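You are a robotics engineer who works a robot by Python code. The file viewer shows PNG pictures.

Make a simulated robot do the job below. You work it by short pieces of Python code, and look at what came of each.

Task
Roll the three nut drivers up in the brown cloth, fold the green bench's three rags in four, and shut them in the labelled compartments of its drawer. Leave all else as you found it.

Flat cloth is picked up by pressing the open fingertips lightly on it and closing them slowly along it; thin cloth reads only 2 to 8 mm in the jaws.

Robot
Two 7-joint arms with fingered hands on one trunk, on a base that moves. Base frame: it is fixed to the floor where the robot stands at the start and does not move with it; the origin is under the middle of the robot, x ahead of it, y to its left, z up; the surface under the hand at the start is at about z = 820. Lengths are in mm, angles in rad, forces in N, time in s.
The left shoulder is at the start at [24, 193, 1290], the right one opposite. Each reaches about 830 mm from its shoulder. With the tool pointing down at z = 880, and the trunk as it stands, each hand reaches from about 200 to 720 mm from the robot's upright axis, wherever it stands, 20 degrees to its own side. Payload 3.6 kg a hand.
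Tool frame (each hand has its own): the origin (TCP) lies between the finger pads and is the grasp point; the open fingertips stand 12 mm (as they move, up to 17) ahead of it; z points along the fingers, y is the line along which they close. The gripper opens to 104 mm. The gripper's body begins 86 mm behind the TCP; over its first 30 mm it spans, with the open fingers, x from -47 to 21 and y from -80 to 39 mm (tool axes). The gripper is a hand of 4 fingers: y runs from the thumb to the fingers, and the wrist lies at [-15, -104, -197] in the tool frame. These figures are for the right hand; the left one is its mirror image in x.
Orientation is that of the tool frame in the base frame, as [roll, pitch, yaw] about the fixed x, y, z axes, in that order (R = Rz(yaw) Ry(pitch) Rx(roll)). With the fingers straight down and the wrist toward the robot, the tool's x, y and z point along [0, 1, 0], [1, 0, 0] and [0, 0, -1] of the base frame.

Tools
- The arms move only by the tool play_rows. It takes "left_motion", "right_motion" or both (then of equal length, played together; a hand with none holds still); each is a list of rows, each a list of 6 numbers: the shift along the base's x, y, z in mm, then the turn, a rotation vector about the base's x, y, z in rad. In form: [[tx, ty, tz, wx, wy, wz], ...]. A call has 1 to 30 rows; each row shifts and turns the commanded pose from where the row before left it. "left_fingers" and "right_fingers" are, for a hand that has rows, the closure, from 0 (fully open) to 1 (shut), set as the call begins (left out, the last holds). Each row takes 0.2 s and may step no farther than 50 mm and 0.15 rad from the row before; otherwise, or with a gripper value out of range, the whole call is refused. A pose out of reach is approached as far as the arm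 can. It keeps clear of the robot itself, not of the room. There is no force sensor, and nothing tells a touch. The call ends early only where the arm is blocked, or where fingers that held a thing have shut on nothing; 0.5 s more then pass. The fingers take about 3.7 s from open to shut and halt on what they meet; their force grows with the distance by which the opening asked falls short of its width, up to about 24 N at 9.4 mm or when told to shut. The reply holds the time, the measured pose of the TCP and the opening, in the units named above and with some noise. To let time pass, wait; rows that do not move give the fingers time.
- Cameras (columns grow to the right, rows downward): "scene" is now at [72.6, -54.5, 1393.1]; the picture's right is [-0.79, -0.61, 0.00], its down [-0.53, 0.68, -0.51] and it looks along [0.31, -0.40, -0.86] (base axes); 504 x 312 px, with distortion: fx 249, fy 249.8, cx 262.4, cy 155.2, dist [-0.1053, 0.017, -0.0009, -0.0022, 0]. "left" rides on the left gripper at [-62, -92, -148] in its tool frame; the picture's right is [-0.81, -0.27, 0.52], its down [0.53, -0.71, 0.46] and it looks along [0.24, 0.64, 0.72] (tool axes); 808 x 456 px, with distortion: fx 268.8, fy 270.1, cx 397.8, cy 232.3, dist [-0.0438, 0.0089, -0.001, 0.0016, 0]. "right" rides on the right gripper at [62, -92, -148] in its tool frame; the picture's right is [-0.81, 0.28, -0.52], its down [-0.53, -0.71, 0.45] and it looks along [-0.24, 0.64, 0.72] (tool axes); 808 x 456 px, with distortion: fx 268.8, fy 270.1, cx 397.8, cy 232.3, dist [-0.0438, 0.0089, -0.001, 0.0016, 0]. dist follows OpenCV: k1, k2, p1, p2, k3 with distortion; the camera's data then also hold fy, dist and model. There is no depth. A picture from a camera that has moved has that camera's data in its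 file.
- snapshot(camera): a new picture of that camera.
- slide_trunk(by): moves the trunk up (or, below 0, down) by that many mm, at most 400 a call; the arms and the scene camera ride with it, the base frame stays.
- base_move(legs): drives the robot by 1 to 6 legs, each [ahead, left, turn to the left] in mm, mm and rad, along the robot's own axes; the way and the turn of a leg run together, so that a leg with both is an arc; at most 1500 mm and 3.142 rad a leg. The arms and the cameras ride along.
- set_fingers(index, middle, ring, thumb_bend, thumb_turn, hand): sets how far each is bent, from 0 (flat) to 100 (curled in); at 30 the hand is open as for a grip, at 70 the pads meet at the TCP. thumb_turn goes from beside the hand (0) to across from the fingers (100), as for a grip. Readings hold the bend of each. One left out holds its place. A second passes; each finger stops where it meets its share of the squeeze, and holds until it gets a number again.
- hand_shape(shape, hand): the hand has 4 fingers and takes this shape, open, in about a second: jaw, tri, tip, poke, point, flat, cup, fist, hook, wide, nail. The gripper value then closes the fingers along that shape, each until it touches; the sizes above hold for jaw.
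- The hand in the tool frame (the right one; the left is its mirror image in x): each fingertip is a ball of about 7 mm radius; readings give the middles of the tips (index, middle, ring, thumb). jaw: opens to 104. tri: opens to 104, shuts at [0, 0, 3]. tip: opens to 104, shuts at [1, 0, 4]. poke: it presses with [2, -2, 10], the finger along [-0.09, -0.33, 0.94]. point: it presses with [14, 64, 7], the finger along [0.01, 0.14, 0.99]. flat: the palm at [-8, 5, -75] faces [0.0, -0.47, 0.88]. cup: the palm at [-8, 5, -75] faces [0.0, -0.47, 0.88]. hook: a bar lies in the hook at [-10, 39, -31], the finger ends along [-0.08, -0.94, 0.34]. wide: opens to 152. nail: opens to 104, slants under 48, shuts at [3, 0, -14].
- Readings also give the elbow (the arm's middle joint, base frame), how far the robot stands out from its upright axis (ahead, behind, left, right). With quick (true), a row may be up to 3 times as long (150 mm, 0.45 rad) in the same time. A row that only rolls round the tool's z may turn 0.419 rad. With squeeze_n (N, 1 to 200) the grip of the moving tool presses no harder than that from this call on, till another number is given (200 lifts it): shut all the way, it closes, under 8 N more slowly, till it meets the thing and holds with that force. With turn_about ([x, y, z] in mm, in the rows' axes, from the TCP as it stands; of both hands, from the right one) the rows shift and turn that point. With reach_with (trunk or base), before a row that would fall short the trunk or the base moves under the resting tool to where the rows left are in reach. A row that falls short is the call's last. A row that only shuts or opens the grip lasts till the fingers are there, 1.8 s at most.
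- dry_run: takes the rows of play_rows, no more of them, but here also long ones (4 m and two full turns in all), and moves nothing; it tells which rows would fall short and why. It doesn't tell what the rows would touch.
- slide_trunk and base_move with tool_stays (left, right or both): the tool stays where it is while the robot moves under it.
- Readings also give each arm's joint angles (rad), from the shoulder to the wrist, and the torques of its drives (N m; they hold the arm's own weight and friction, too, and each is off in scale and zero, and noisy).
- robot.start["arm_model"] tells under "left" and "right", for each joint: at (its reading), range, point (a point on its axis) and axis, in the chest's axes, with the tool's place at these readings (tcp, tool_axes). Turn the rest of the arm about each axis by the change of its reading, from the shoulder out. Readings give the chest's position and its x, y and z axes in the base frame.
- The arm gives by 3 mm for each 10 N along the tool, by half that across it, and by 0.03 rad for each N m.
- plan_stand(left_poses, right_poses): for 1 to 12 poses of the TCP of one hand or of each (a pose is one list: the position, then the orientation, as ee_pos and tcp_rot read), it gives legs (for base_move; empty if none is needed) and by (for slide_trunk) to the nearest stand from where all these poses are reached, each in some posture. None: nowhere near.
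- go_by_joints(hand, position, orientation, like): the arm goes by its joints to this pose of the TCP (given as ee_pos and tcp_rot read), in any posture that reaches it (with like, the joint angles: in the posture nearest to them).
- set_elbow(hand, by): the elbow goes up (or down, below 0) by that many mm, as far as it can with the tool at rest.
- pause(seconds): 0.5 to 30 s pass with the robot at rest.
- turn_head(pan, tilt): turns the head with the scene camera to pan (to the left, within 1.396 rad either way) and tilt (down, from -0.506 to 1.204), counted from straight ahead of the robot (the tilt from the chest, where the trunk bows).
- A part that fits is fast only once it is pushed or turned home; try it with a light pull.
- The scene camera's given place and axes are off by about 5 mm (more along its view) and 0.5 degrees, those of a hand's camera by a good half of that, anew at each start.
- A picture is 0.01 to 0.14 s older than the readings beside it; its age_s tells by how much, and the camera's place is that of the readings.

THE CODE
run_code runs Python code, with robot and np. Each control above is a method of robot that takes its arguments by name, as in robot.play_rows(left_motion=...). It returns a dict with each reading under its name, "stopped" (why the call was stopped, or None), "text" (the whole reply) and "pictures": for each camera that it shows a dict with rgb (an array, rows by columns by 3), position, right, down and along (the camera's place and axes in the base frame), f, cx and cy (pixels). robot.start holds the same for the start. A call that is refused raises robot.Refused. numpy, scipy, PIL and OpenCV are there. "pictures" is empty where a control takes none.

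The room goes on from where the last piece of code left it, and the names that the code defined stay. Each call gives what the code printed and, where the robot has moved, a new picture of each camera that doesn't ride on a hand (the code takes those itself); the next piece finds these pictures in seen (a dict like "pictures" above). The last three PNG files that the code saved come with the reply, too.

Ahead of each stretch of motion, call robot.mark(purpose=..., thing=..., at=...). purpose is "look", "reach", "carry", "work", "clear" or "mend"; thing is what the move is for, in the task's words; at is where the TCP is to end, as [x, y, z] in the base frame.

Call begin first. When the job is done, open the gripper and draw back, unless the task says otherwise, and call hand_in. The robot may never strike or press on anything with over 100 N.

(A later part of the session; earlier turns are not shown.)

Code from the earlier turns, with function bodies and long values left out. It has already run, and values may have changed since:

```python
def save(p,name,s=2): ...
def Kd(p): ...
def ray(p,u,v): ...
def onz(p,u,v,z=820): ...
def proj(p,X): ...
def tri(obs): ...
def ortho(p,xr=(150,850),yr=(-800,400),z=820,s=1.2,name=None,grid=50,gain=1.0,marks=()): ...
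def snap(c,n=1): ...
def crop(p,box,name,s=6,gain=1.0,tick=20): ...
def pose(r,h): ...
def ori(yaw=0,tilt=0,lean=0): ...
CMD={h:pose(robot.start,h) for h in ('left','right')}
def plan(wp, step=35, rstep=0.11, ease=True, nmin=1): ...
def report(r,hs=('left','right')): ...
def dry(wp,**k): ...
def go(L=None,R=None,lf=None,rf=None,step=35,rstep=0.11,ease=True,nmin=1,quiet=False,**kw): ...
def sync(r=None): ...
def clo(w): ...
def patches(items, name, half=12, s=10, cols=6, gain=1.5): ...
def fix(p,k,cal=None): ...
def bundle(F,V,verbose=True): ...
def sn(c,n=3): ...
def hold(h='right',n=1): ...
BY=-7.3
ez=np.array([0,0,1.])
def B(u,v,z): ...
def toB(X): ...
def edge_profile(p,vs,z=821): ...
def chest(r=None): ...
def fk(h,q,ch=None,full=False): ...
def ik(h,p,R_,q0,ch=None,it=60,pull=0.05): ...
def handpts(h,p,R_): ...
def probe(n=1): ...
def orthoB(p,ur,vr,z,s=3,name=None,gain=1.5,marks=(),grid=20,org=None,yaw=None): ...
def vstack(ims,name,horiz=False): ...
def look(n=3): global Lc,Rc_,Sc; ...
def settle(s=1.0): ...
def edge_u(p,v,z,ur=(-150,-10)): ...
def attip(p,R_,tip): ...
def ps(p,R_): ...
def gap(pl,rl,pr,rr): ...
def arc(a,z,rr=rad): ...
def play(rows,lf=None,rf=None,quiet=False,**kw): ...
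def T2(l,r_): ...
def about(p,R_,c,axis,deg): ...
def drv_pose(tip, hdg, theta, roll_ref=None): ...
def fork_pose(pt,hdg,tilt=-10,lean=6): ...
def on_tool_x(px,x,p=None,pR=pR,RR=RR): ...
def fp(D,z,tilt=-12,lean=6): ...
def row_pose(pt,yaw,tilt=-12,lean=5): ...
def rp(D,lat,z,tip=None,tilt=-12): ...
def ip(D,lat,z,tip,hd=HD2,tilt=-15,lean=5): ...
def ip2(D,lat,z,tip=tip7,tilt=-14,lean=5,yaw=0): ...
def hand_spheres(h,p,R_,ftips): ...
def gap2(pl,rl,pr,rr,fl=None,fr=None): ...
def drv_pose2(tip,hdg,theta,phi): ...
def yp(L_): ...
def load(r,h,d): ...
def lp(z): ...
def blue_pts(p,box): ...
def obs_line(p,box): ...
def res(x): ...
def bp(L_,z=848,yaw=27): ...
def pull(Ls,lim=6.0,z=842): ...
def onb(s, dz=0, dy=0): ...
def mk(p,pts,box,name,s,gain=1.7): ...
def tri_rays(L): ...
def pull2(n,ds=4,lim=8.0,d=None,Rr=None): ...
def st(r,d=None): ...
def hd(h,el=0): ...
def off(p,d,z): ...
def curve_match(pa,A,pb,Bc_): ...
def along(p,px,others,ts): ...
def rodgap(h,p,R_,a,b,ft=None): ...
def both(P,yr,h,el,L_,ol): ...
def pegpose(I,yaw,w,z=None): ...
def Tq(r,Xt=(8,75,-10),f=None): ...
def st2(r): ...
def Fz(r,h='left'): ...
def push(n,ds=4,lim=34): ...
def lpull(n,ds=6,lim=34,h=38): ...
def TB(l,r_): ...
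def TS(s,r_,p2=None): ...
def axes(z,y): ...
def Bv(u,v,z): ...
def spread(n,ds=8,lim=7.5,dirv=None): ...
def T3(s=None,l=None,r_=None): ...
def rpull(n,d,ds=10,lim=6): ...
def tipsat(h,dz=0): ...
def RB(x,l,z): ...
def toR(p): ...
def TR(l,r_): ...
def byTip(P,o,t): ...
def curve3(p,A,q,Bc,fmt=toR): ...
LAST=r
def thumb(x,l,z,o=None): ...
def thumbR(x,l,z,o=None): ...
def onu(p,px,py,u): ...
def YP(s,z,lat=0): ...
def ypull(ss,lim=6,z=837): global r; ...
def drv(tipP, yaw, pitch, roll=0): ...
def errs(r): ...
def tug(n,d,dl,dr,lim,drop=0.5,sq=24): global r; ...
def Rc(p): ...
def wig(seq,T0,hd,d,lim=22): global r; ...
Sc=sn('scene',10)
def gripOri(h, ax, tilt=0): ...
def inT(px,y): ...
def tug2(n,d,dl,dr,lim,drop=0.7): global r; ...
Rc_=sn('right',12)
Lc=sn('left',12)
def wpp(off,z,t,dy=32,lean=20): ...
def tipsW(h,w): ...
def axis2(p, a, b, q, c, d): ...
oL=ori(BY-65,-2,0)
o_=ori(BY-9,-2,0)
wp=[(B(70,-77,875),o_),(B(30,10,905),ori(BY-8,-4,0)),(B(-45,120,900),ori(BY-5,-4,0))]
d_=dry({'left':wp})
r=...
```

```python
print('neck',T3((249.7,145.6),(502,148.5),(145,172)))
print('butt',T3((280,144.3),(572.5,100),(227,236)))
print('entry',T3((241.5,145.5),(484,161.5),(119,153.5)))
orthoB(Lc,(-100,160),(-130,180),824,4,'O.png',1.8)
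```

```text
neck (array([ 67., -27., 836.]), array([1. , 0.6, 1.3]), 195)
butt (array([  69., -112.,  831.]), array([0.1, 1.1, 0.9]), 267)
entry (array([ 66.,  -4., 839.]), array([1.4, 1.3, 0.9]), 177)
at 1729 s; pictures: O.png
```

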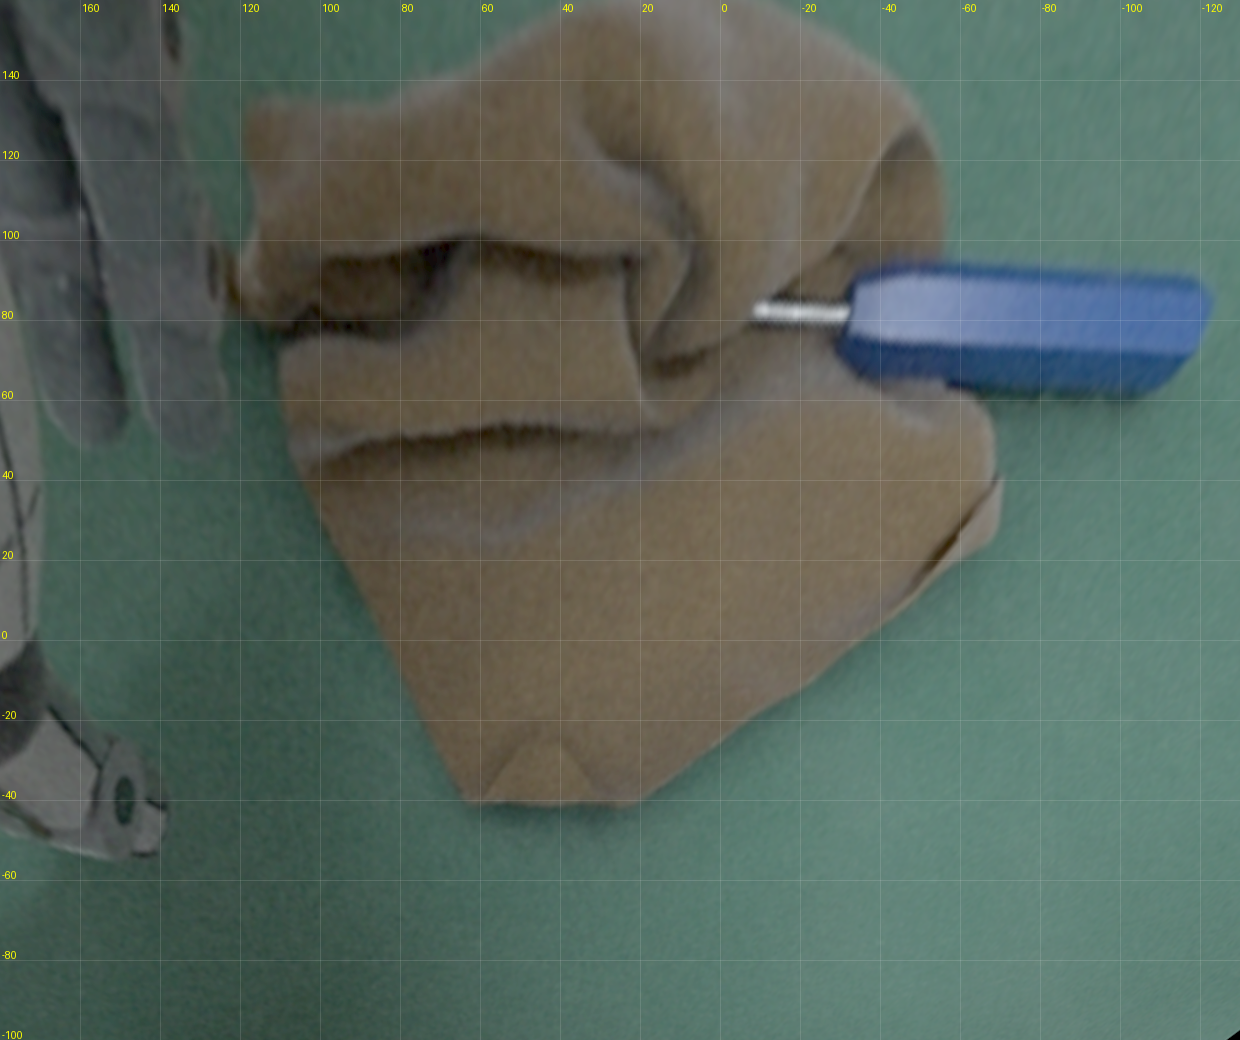

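```python
robot.mark(purpose='mend',thing='corner of the brown cloth',at=B(-24,40,831).tolist())
oL=ori(BY-90,-1,0)
wp=[(B(-32,70,890),ori(BY-55,-3,0)),(B(-24,40,860),oL)]
d_=dry({'left':wp+[(B(-24,40,831),oL)]})
if 'every row' in d_['text']:
    r=go(L=wp,lf=clo(62),quiet=True)
    r=go(L=[(B(-24,40,830.5),oL)],step=10)
    r=play(hold('left',4),lf=clo(18),squeeze_n=7)
    print(r['left_fingertips'])
look(3)
crop(Lc,(250,180,520,400),'L.png',5,1.8); crop(Sc,(160,100,320,240),'S.png',8,1.6)
```

```text
dry 17 every row is in reach
left fingertips at the last pose, as now bent (base frame): [[459.0, -1.0, 828.0], [476.0, -3.0, 828.0], [492.0, -5.0, 832.0], [473.0, 63.0, 827.0]]
left pos [468.9  29.9 832.3] err [-0.3 -0.2  1.8] rerr [0.  0.2 0. ] w 60.2 bend [47.0, 47.0, 47.0, 48.0, 100.0] elbow [294.0, 327.0, 1100.0]
["left joints allow a turn about the tool's z of: [2.269, -3.316]"]
left pos [469.2  28.6 832.5] err [ 0.  -1.5  2. ] rerr [-0.3  0.2  0. ] w 12.0 bend [69.0, 68.0, 70.0, 63.0, 100.0] elbow [294.0, 327.0, 1100.0]
["left joints allow a turn about the tool's z of: [2.269, -3.316]"]
[[-6.1, 9.4, 4.2], [10.6, 11.9, 2.6], [27.9, 6.1, 0.1], [-0.8, -14.7, 2.8]]
at 1736 s; pictures: scene, L.png, S.png
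```

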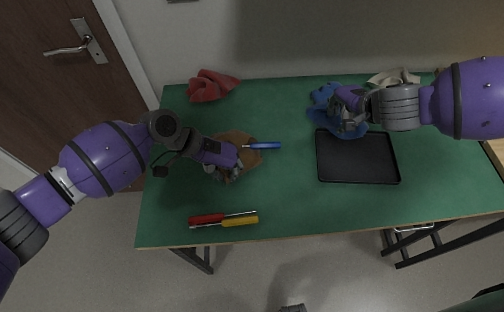

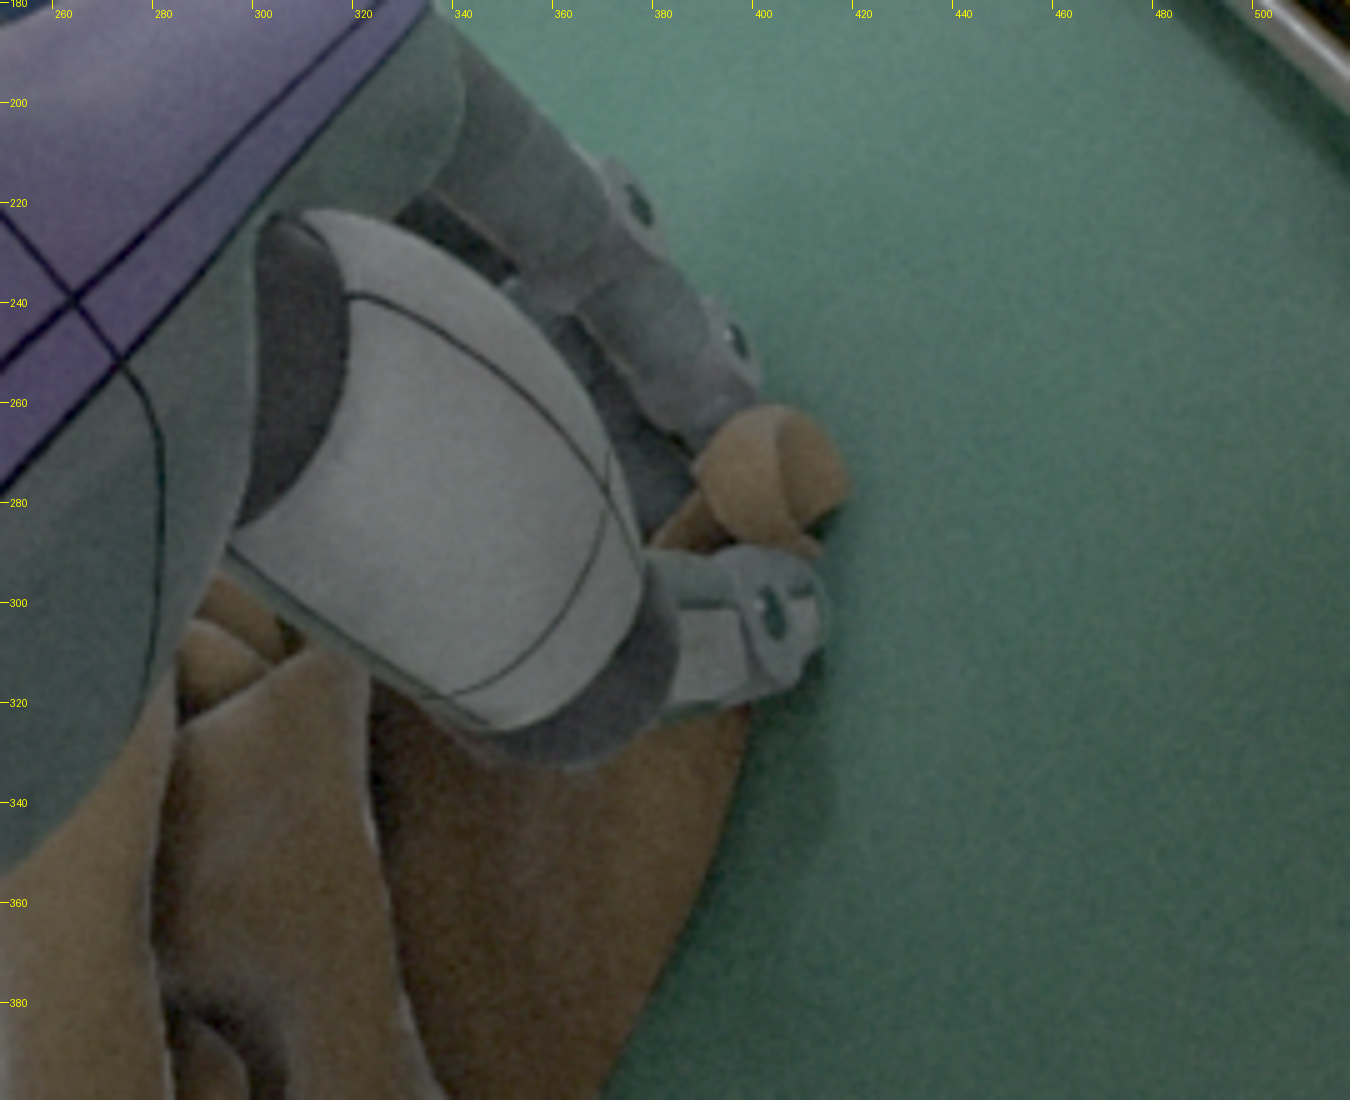

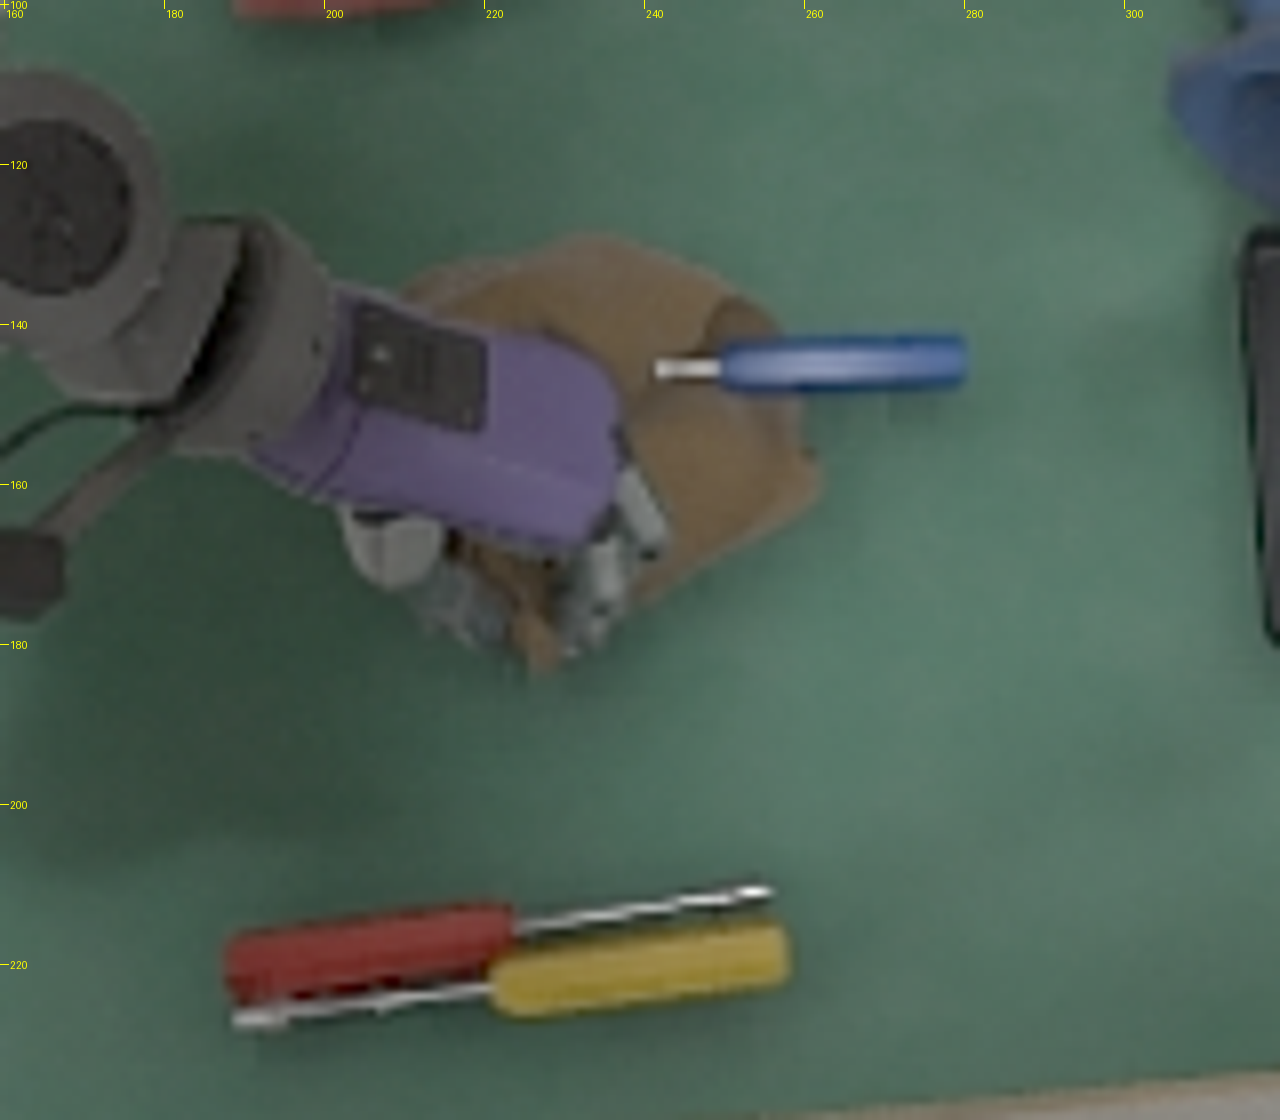

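```python
r=play(hold('left',3),lf=1,squeeze_n=24)
print(r['left_fingertips'])
robot.mark(purpose='mend',thing='blue nut driver caught in the brown cloth',at=B(55,128,880).tolist())
wl=[(B(-18,50,860),ori(BY-80,-1,-5)),(B(10,100,880),ori(BY-40,-1,-35)),(B(52,126,882),ori(BY-5,-1,-65))]
wr=[(B(60,-220,925),ori(BY+6,-6,0)),(B(62,-160,910),ori(BY+3,-4,0)),(B(66,-70,885),ori(BY+0,-2,0))]
print([gap2(*a,*b) for a,b in zip(wl,wr)], gap2(*wl[-1],B(66,-20,836),wr[-1][1]))
d_=dry({'left':wl,'right':wr})
if 'every row' in d_['text']: r=go(L=wl,R=wr,step=25,rstep=0.1)
look(3)
save(Lc,'L.png',2); crop(Sc,(160,100,320,240),'S.png',8,1.6); save(Rc_,'R.png',2)
```

```text
left pos [470.4  29.9 832.8] err [ 1.2 -0.2  2.3] rerr [-0.2  0.1  0.1] w 0.0 bend [70.0, 71.0, 72.0, 67.0, 100.0] elbow [294.0, 327.0, 1100.0]
["left joints allow a turn about the tool's z of: [2.269, -3.316]"]
[[-4.8, 4.8, 3.5], [10.7, 2.3, 3.0], [27.0, 0.3, 1.1], [-0.6, -9.1, 2.1]]
[(np.float64(192.0), 15, 28), (np.float64(225.6), 4, 28), (np.float64(174.1), 0, 0)] (np.float64(118.1), 0, 30)
dry 20 every row is in reach
left fingertips at the last pose, as now bent (base frame): [[558.0, 99.0, 885.0], [558.0, 107.0, 871.0], [558.0, 116.0, 857.0], [546.0, 106.0, 881.0]]
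right fingertips at the last pose, as now bent (base frame): [[569.0, -88.0, 882.0], [567.0, -105.0, 882.0], [566.0, -122.0, 886.0], [518.0, -87.0, 881.0]]
left pos [555.4 105.9 882.2] err [-0.1  0.1  0.2] rerr [-0.2  0.2  0.1] w 0.0 bend [69.0, 72.0, 72.0, 69.0, 100.0] elbow [229.0, 354.0, 1063.0]
right pos [543.8 -90.  884.7] err [-0.7  0.4 -0.3] rerr [-0.  -0.3 -0.1] w 37.5 bend [56.0, 56.0, 56.0, 55.0, 100.0] elbow [355.0, -330.0, 1223.0]
["left joints allow a turn about the tool's z of: [0.524, -2.094]", "right joints allow a turn about the tool's z of: [2.443, -1.047]"]
at 1743 s; pictures: scene, L.png, S.png, R.png
```

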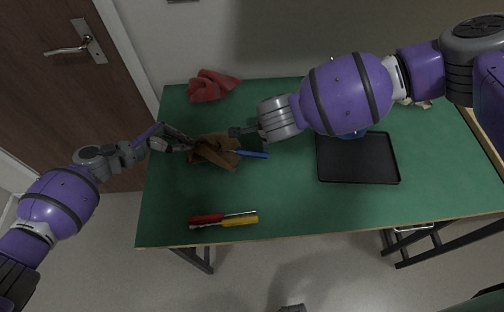

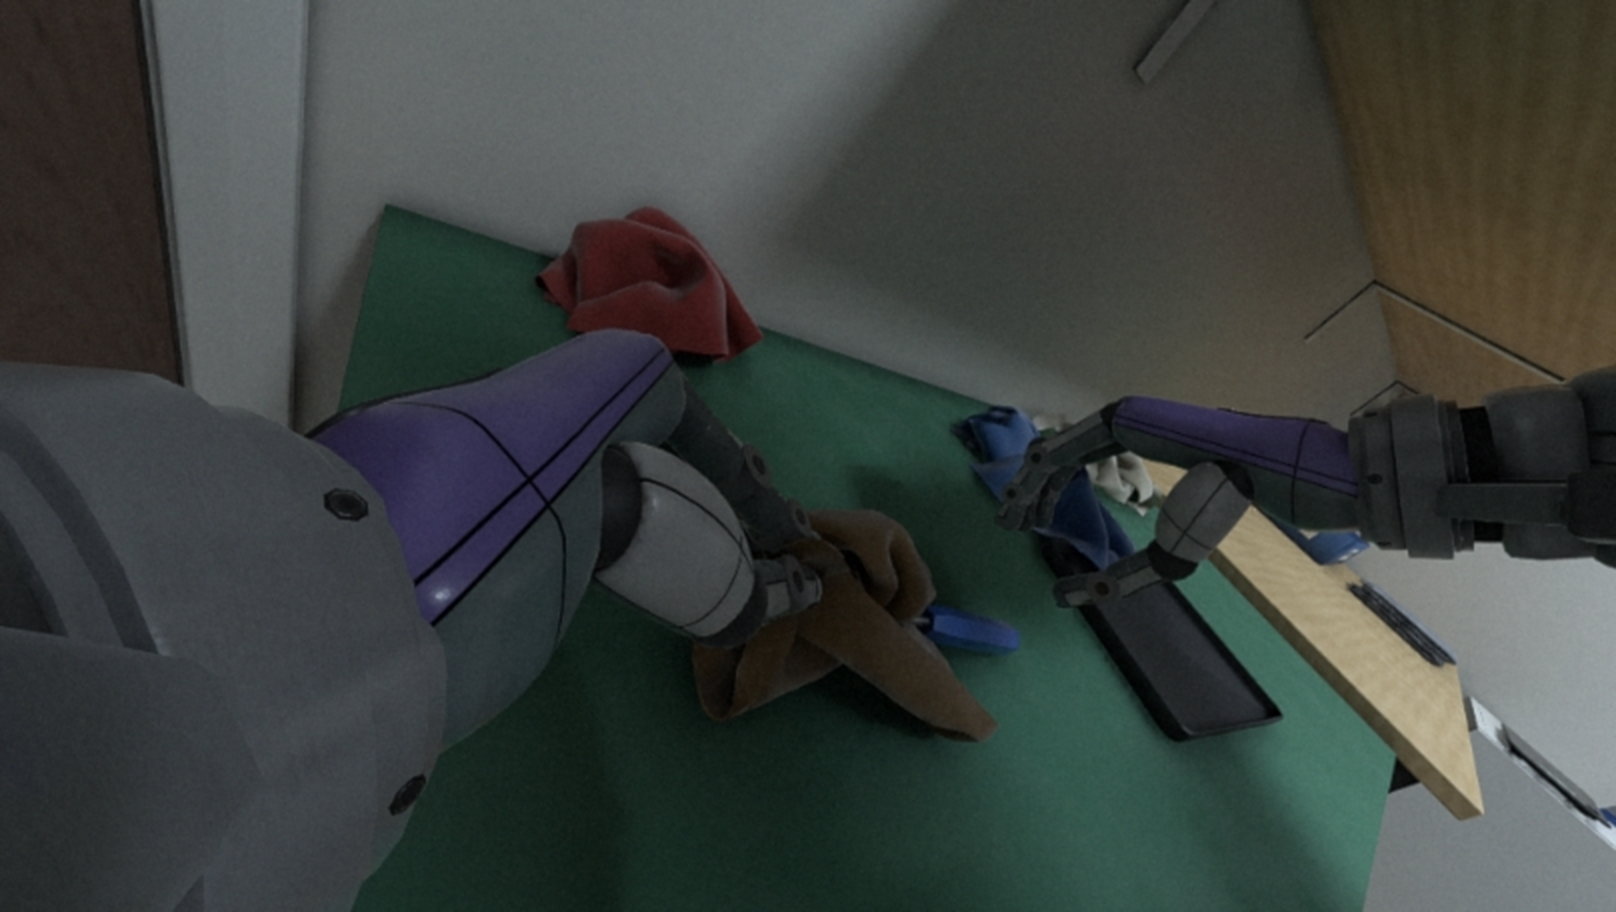

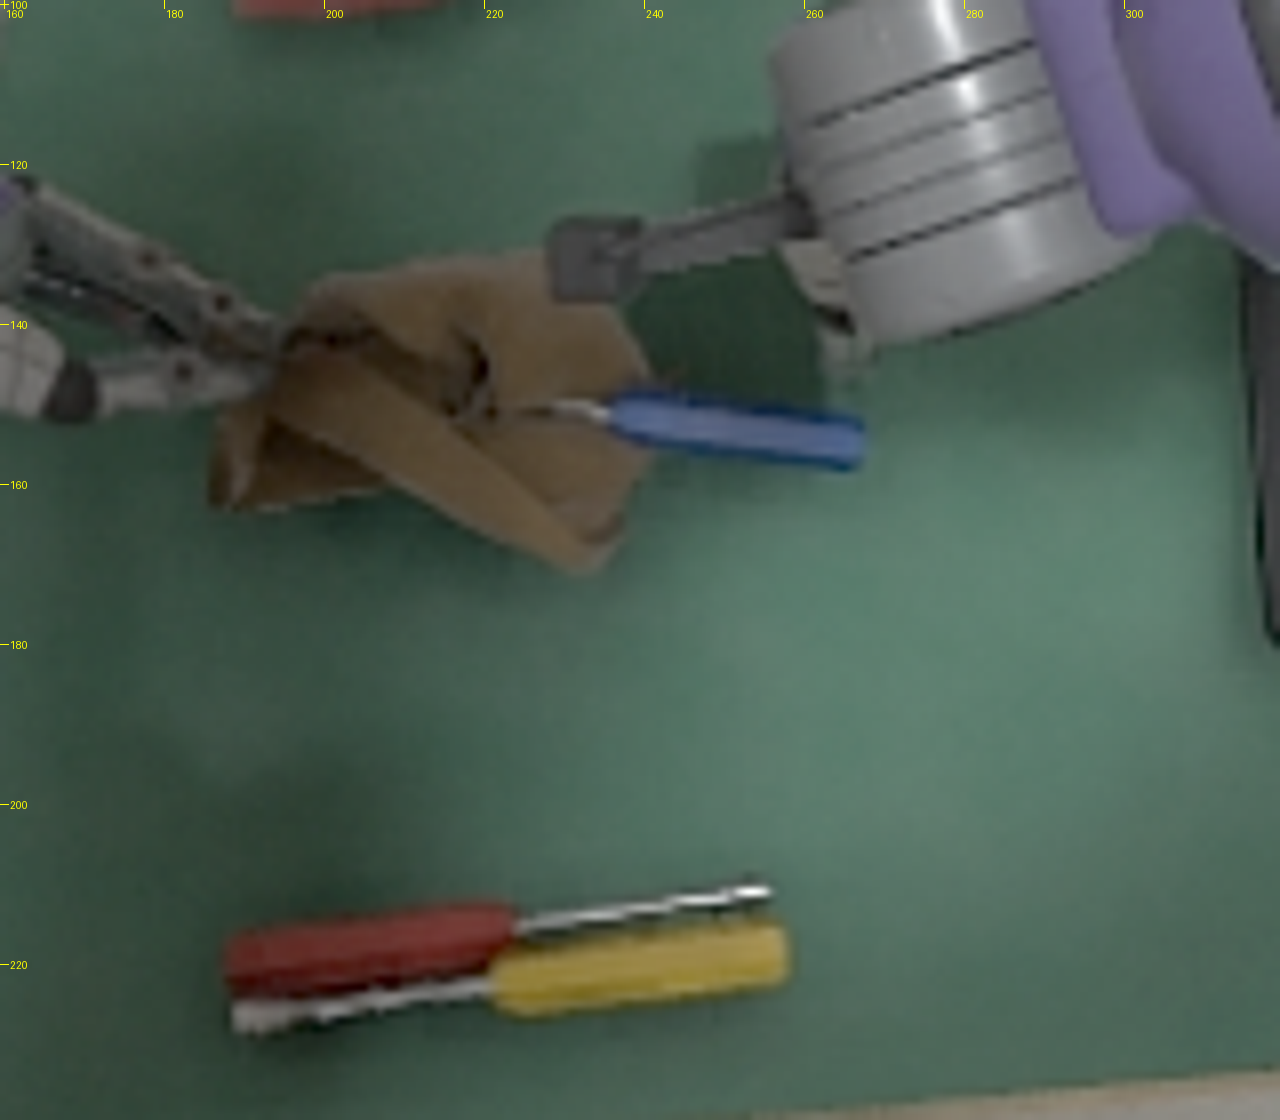

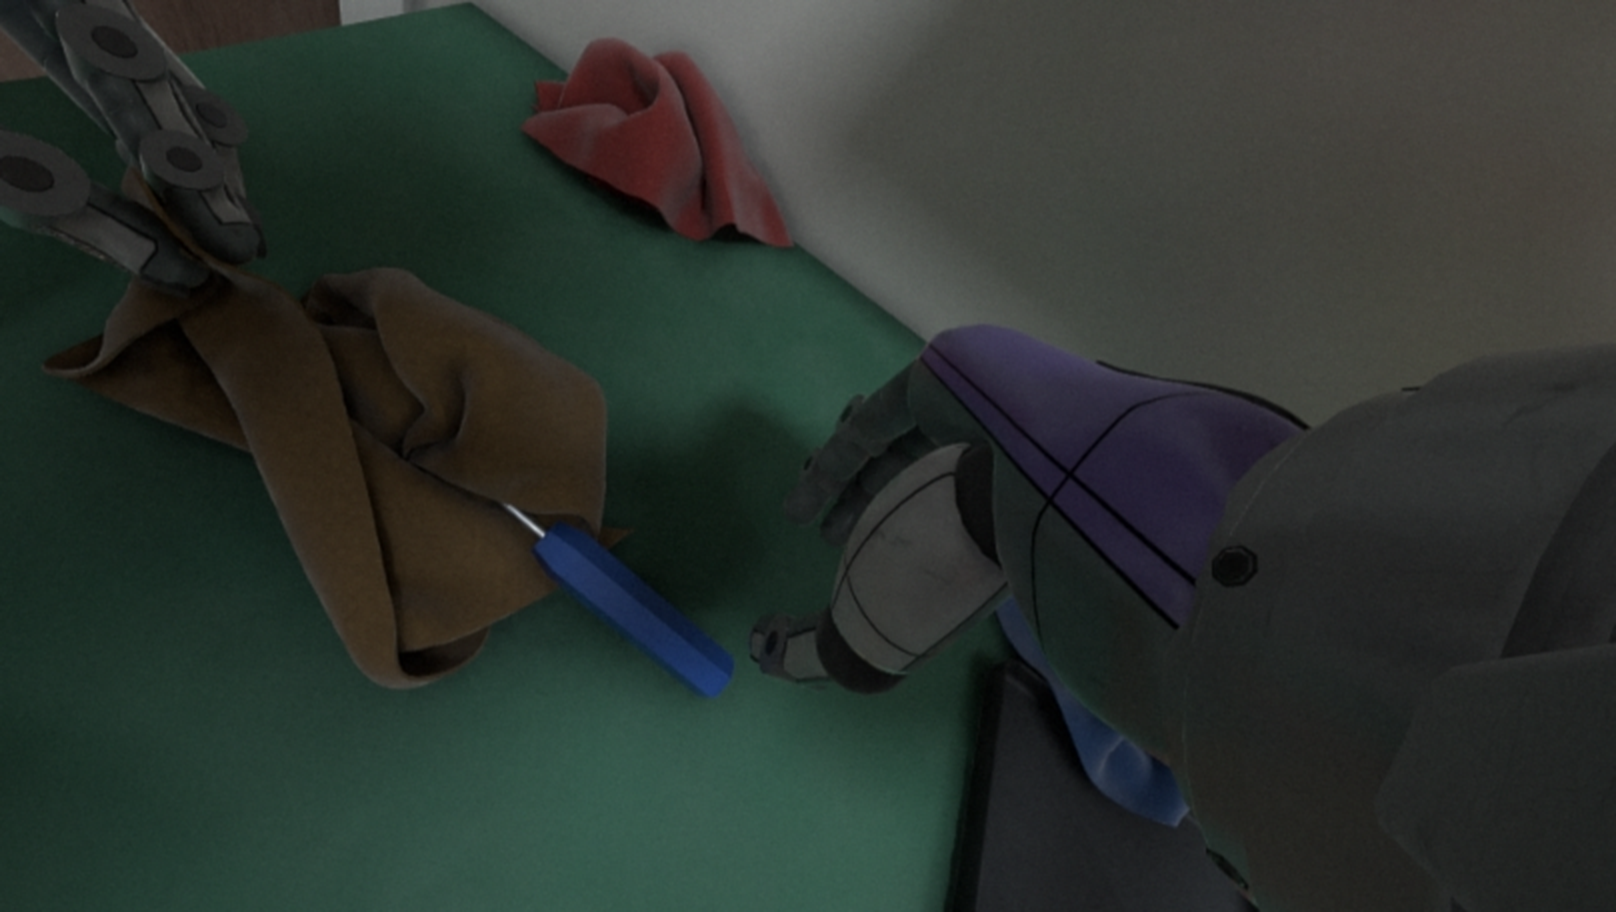

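```python
crop(Rc_,(180,180,380,360),'R.png',7,1.9)
print('neck',T3((236,151.2),(464,311),(272,268.5)))
print('butt',T3((267.3,155),(508,320),(361,341)))
print('entry',T3((228.7,150.3),None,(252,252)))
print(LAST['left_fingertips'])
```

```text
neck (array([ 48.,   9., 841.]), array([1.4, 0.2, 1.4]), 124)
butt (array([ 35., -74., 834.]), array([1.1, 0.2, 1.1]), 207)
entry (array([ 57.,  29., 832.]), array([2.2, 2.2]), 110)
[[-6.6, 3.5, 4.4], [13.3, 0.4, 3.1], [27.0, 0.3, 1.1], [0.6, -7.5, 1.8]]
at 1743 s; pictures: R.png
```

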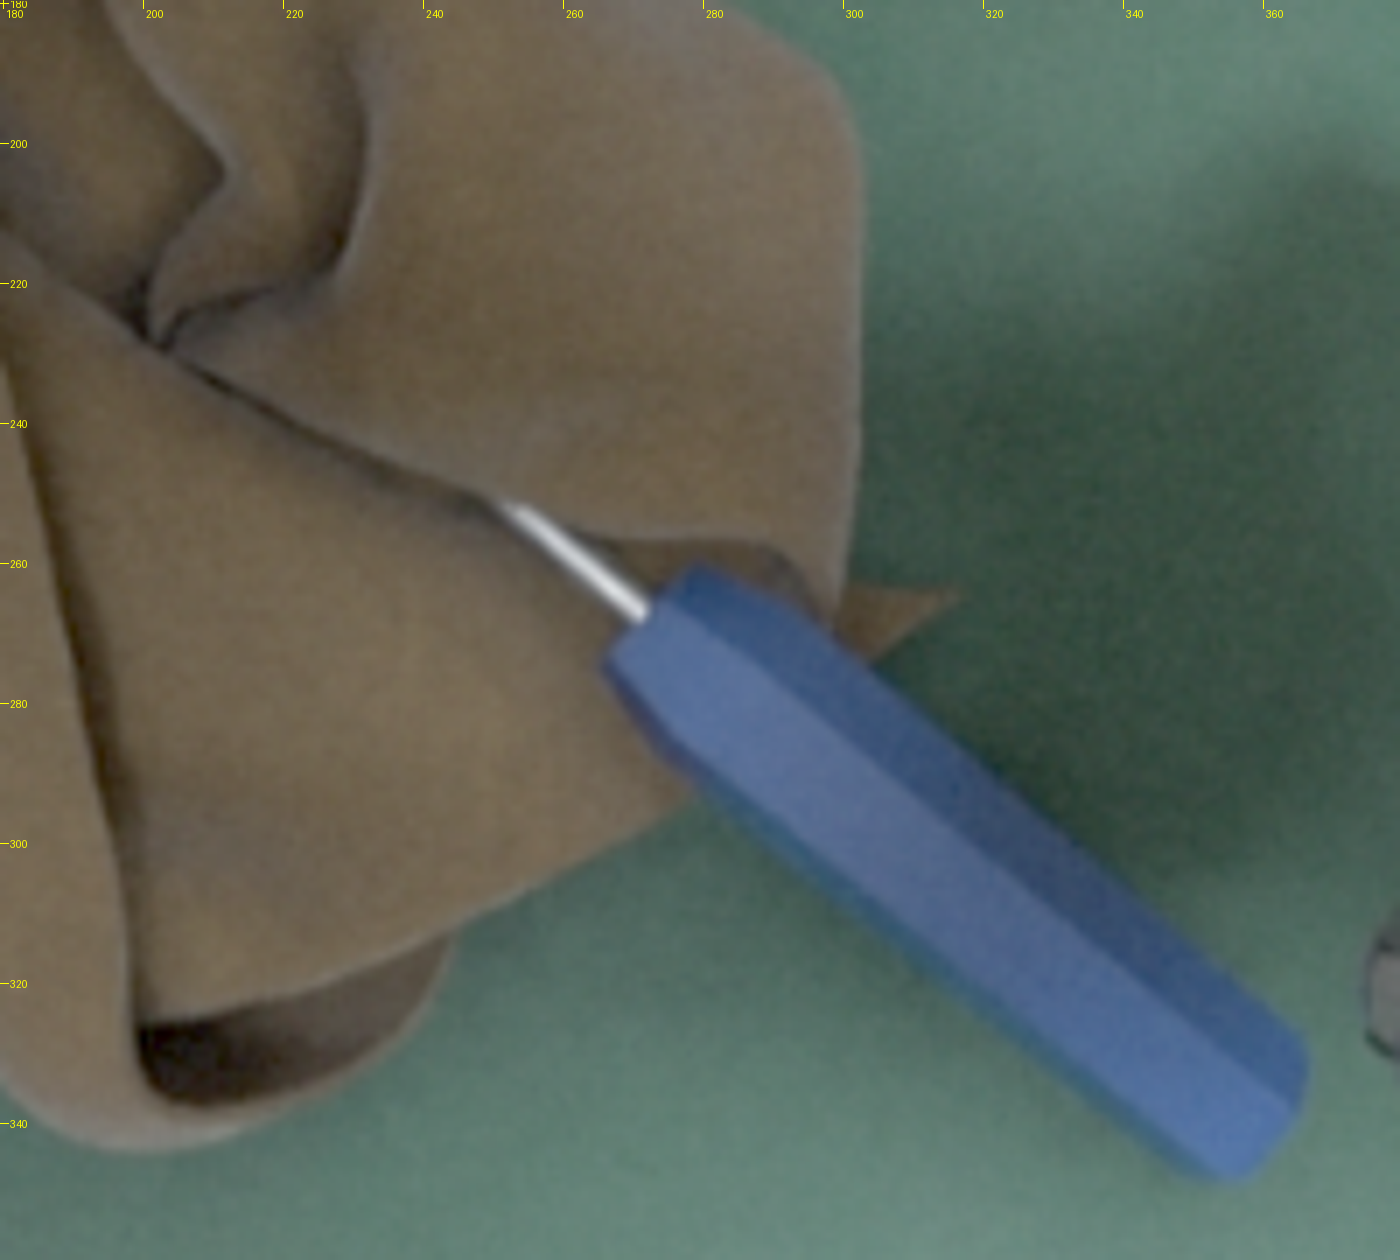

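```python
nk=B(48.5,9,838); bt=B(35,-74,830.5); ax=(nk-bt)/np.linalg.norm(nk-bt)
oR=gripOri('right',ax,0)
robot.mark(purpose='mend',thing='blue nut driver',at=(nk+ax*9).tolist())
p0=nk-ax*14+ez*2.5
print(gap2(*CMD['left'],nk+ax*9,oR))
wp=[(p0+ez*30,oR),(p0,oR)]
d_=dry({'right':wp})
if 'every row' in d_['text']:
    r=go(R=wp,rf=clo(28),step=[25,10])
    r=go(R=[(nk+ax*9+ez*2.5,oR)],rf=clo(23),step=8)
look(3)
crop(Rc_,(270,200,470,360),'R.png',7,1.9); crop(Lc,(400,230,580,380),'L.png',7,1.9)
```

```text
(np.float64(84.2), 0, 30)
dry 4 every row is in reach
right fingertips at the last pose, as now bent (base frame): [[558.0, -24.0, 836.0], [553.0, -41.0, 834.0], [549.0, -57.0, 837.0], [508.0, -16.0, 836.0]]
right pos [531.8 -23.5 839. ] err [-1.4 -0.3 -0.3] rerr [-0.2  0.   0. ] w 28.3 bend [59.0, 60.0, 59.0, 59.0, 100.0] elbow [362.0, -271.0, 1175.0]
["right joints allow a turn about the tool's z of: [1.92, -2.618]"]
right pos [538.3  -2.  841.6] err [-1.4 -0.8  0.3] rerr [-0.2 -0.   0. ] w 21.0 bend [64.0, 64.0, 64.0, 62.0, 100.0] elbow [368.0, -250.0, 1174.0]
["right joints allow a turn about the tool's z of: [1.571, -2.618]"]
at 1747 s; pictures: scene, R.png, L.png
```

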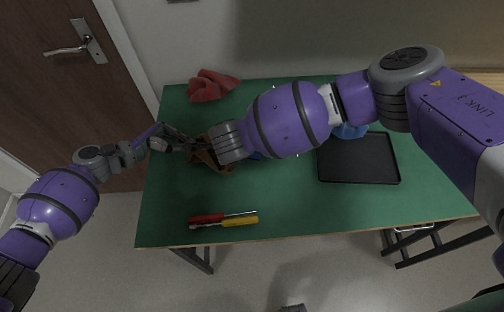

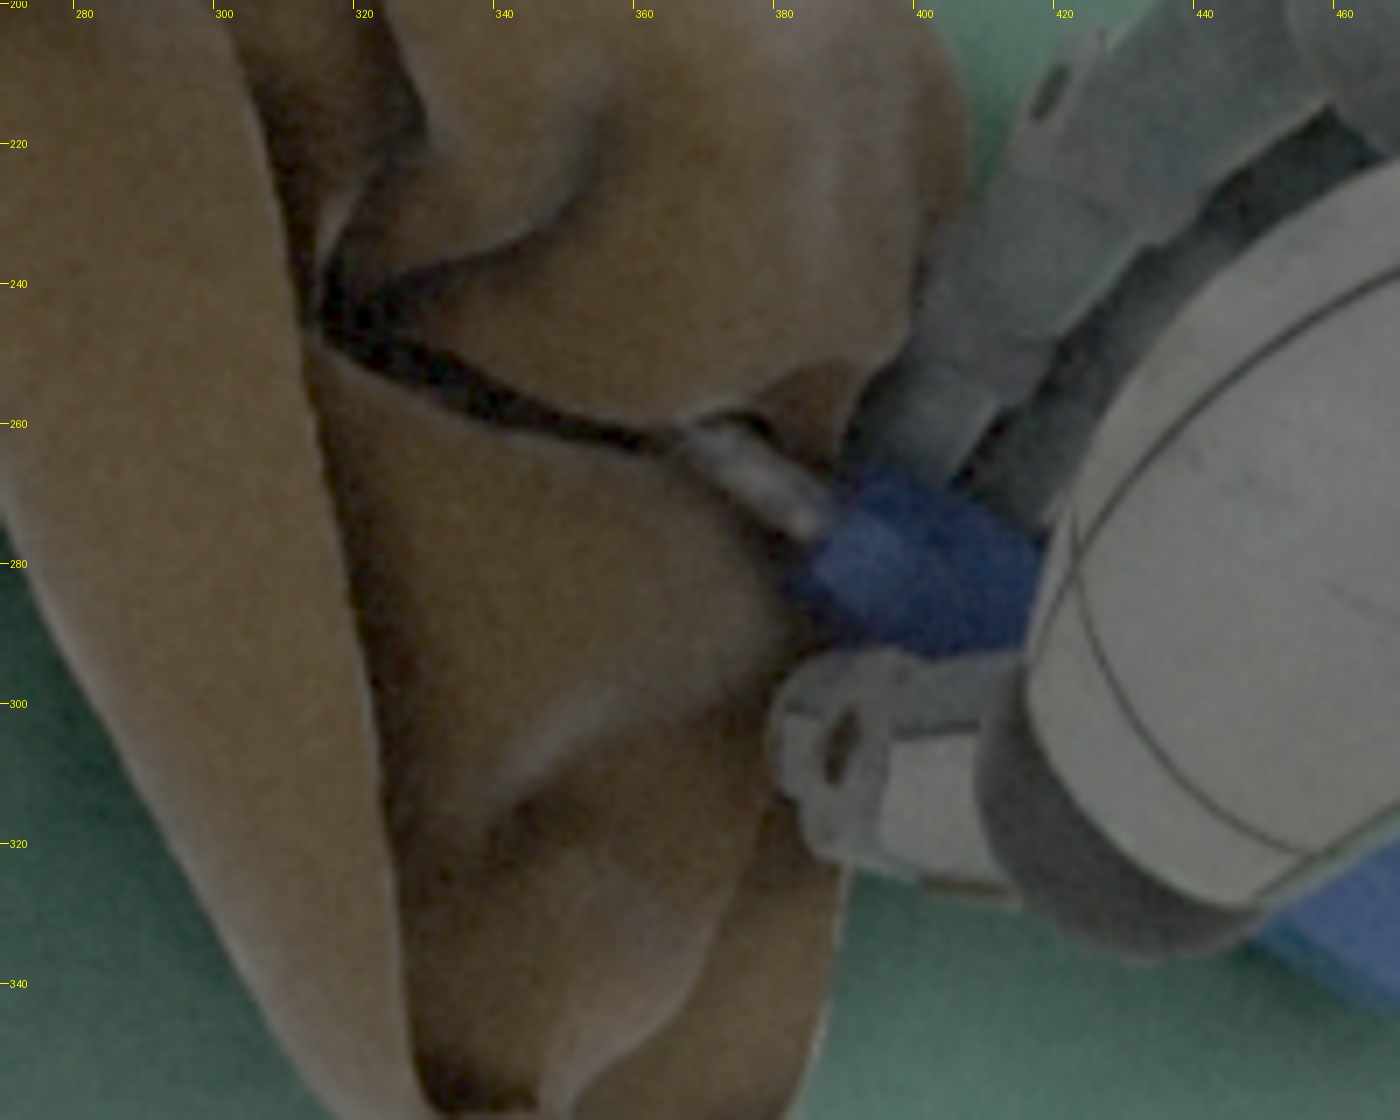

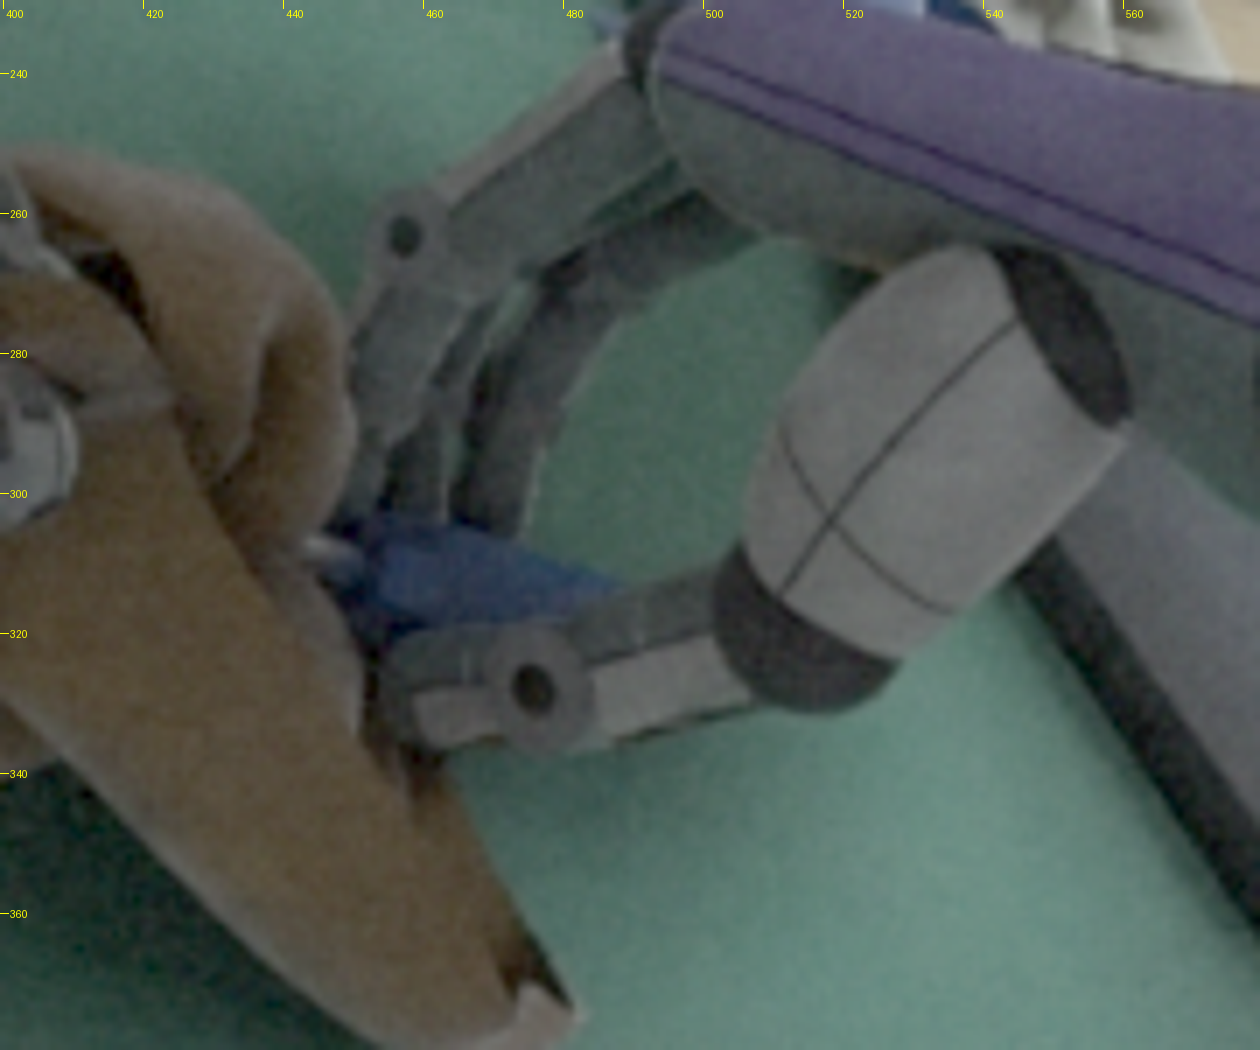

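```python
r=go(R=[(CMD['right'][0]-ez*3,oR)],step=5,quiet=True)
r=play(hold('right',3),rf=1,squeeze_n=24)
print(r['right_fingertips'])
oR=ori(BY-3,-2,0)
wl=[(B(50,126,895),CMD['left'][1]),(B(45,120,915),ori(BY-3,-1,-72))]
wr=[(B(50,14,865),oR),(B(45,-10,915),oR)]
d_=dry({'left':wl,'right':wr})
if 'every row' in d_['text']: r=go(L=wl,R=wr,step=15,rstep=0.1)
print(r['right_fingertips'])
look(3)
crop(Rc_,(150,100,520,400),'R.png',4,1.9); crop(Lc,(330,200,620,420),'L.png',5,1.9); crop(Sc,(160,80,320,220),'S.png',7,1.6)
```

```text
right pos [539.3  -1.  839.8] err [-0.4  0.2  1.5] rerr [-0.1 -0.1  0.2] w 14.8 bend [64.0, 64.0, 65.0, 65.0, 100.0] elbow [368.0, -249.0, 1173.0]
["right joints allow a turn about the tool's z of: [1.571, -2.618]"]
[[5.4, 14.9, 5.0], [-10.8, 14.8, 3.6], [-27.3, 14.0, -0.6], [2.0, -11.9, 1.6]]
dry 4 every row is in reach
left fingertips at the last pose, as now bent (base frame): [[551.0, 94.0, 920.0], [548.0, 102.0, 902.0], [550.0, 108.0, 889.0], [541.0, 100.0, 914.0]]
right fingertips at the last pose, as now bent (base frame): [[546.0, -26.0, 911.0], [543.0, -42.0, 912.0], [539.0, -58.0, 915.0], [519.0, -25.0, 912.0]]
left pos [547.6 100.5 915.3] err [-0.2 -0.2  0.3] rerr [0.  0.1 0. ] w 0.0 bend [69.0, 72.0, 72.0, 69.0, 100.0] elbow [212.0, 364.0, 1060.0]
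right pos [530.7 -28.6 915.1] err [-0.6 -0.4  0.1] rerr [-0.2  0.   0.1] w 14.0 bend [64.0, 65.0, 66.0, 65.0, 100.0] elbow [374.0, -284.0, 1225.0]
["left joints allow a turn about the tool's z of: [0.698, -2.269]", "right joints allow a turn about the tool's z of: [1.92, -1.222]"]
[[5.9, 14.4, 4.2], [-10.8, 14.8, 3.6], [-26.9, 12.4, -0.4], [1.7, -11.4, 1.9]]
at 1751 s; pictures: scene, R.png, L.png, S.png
```

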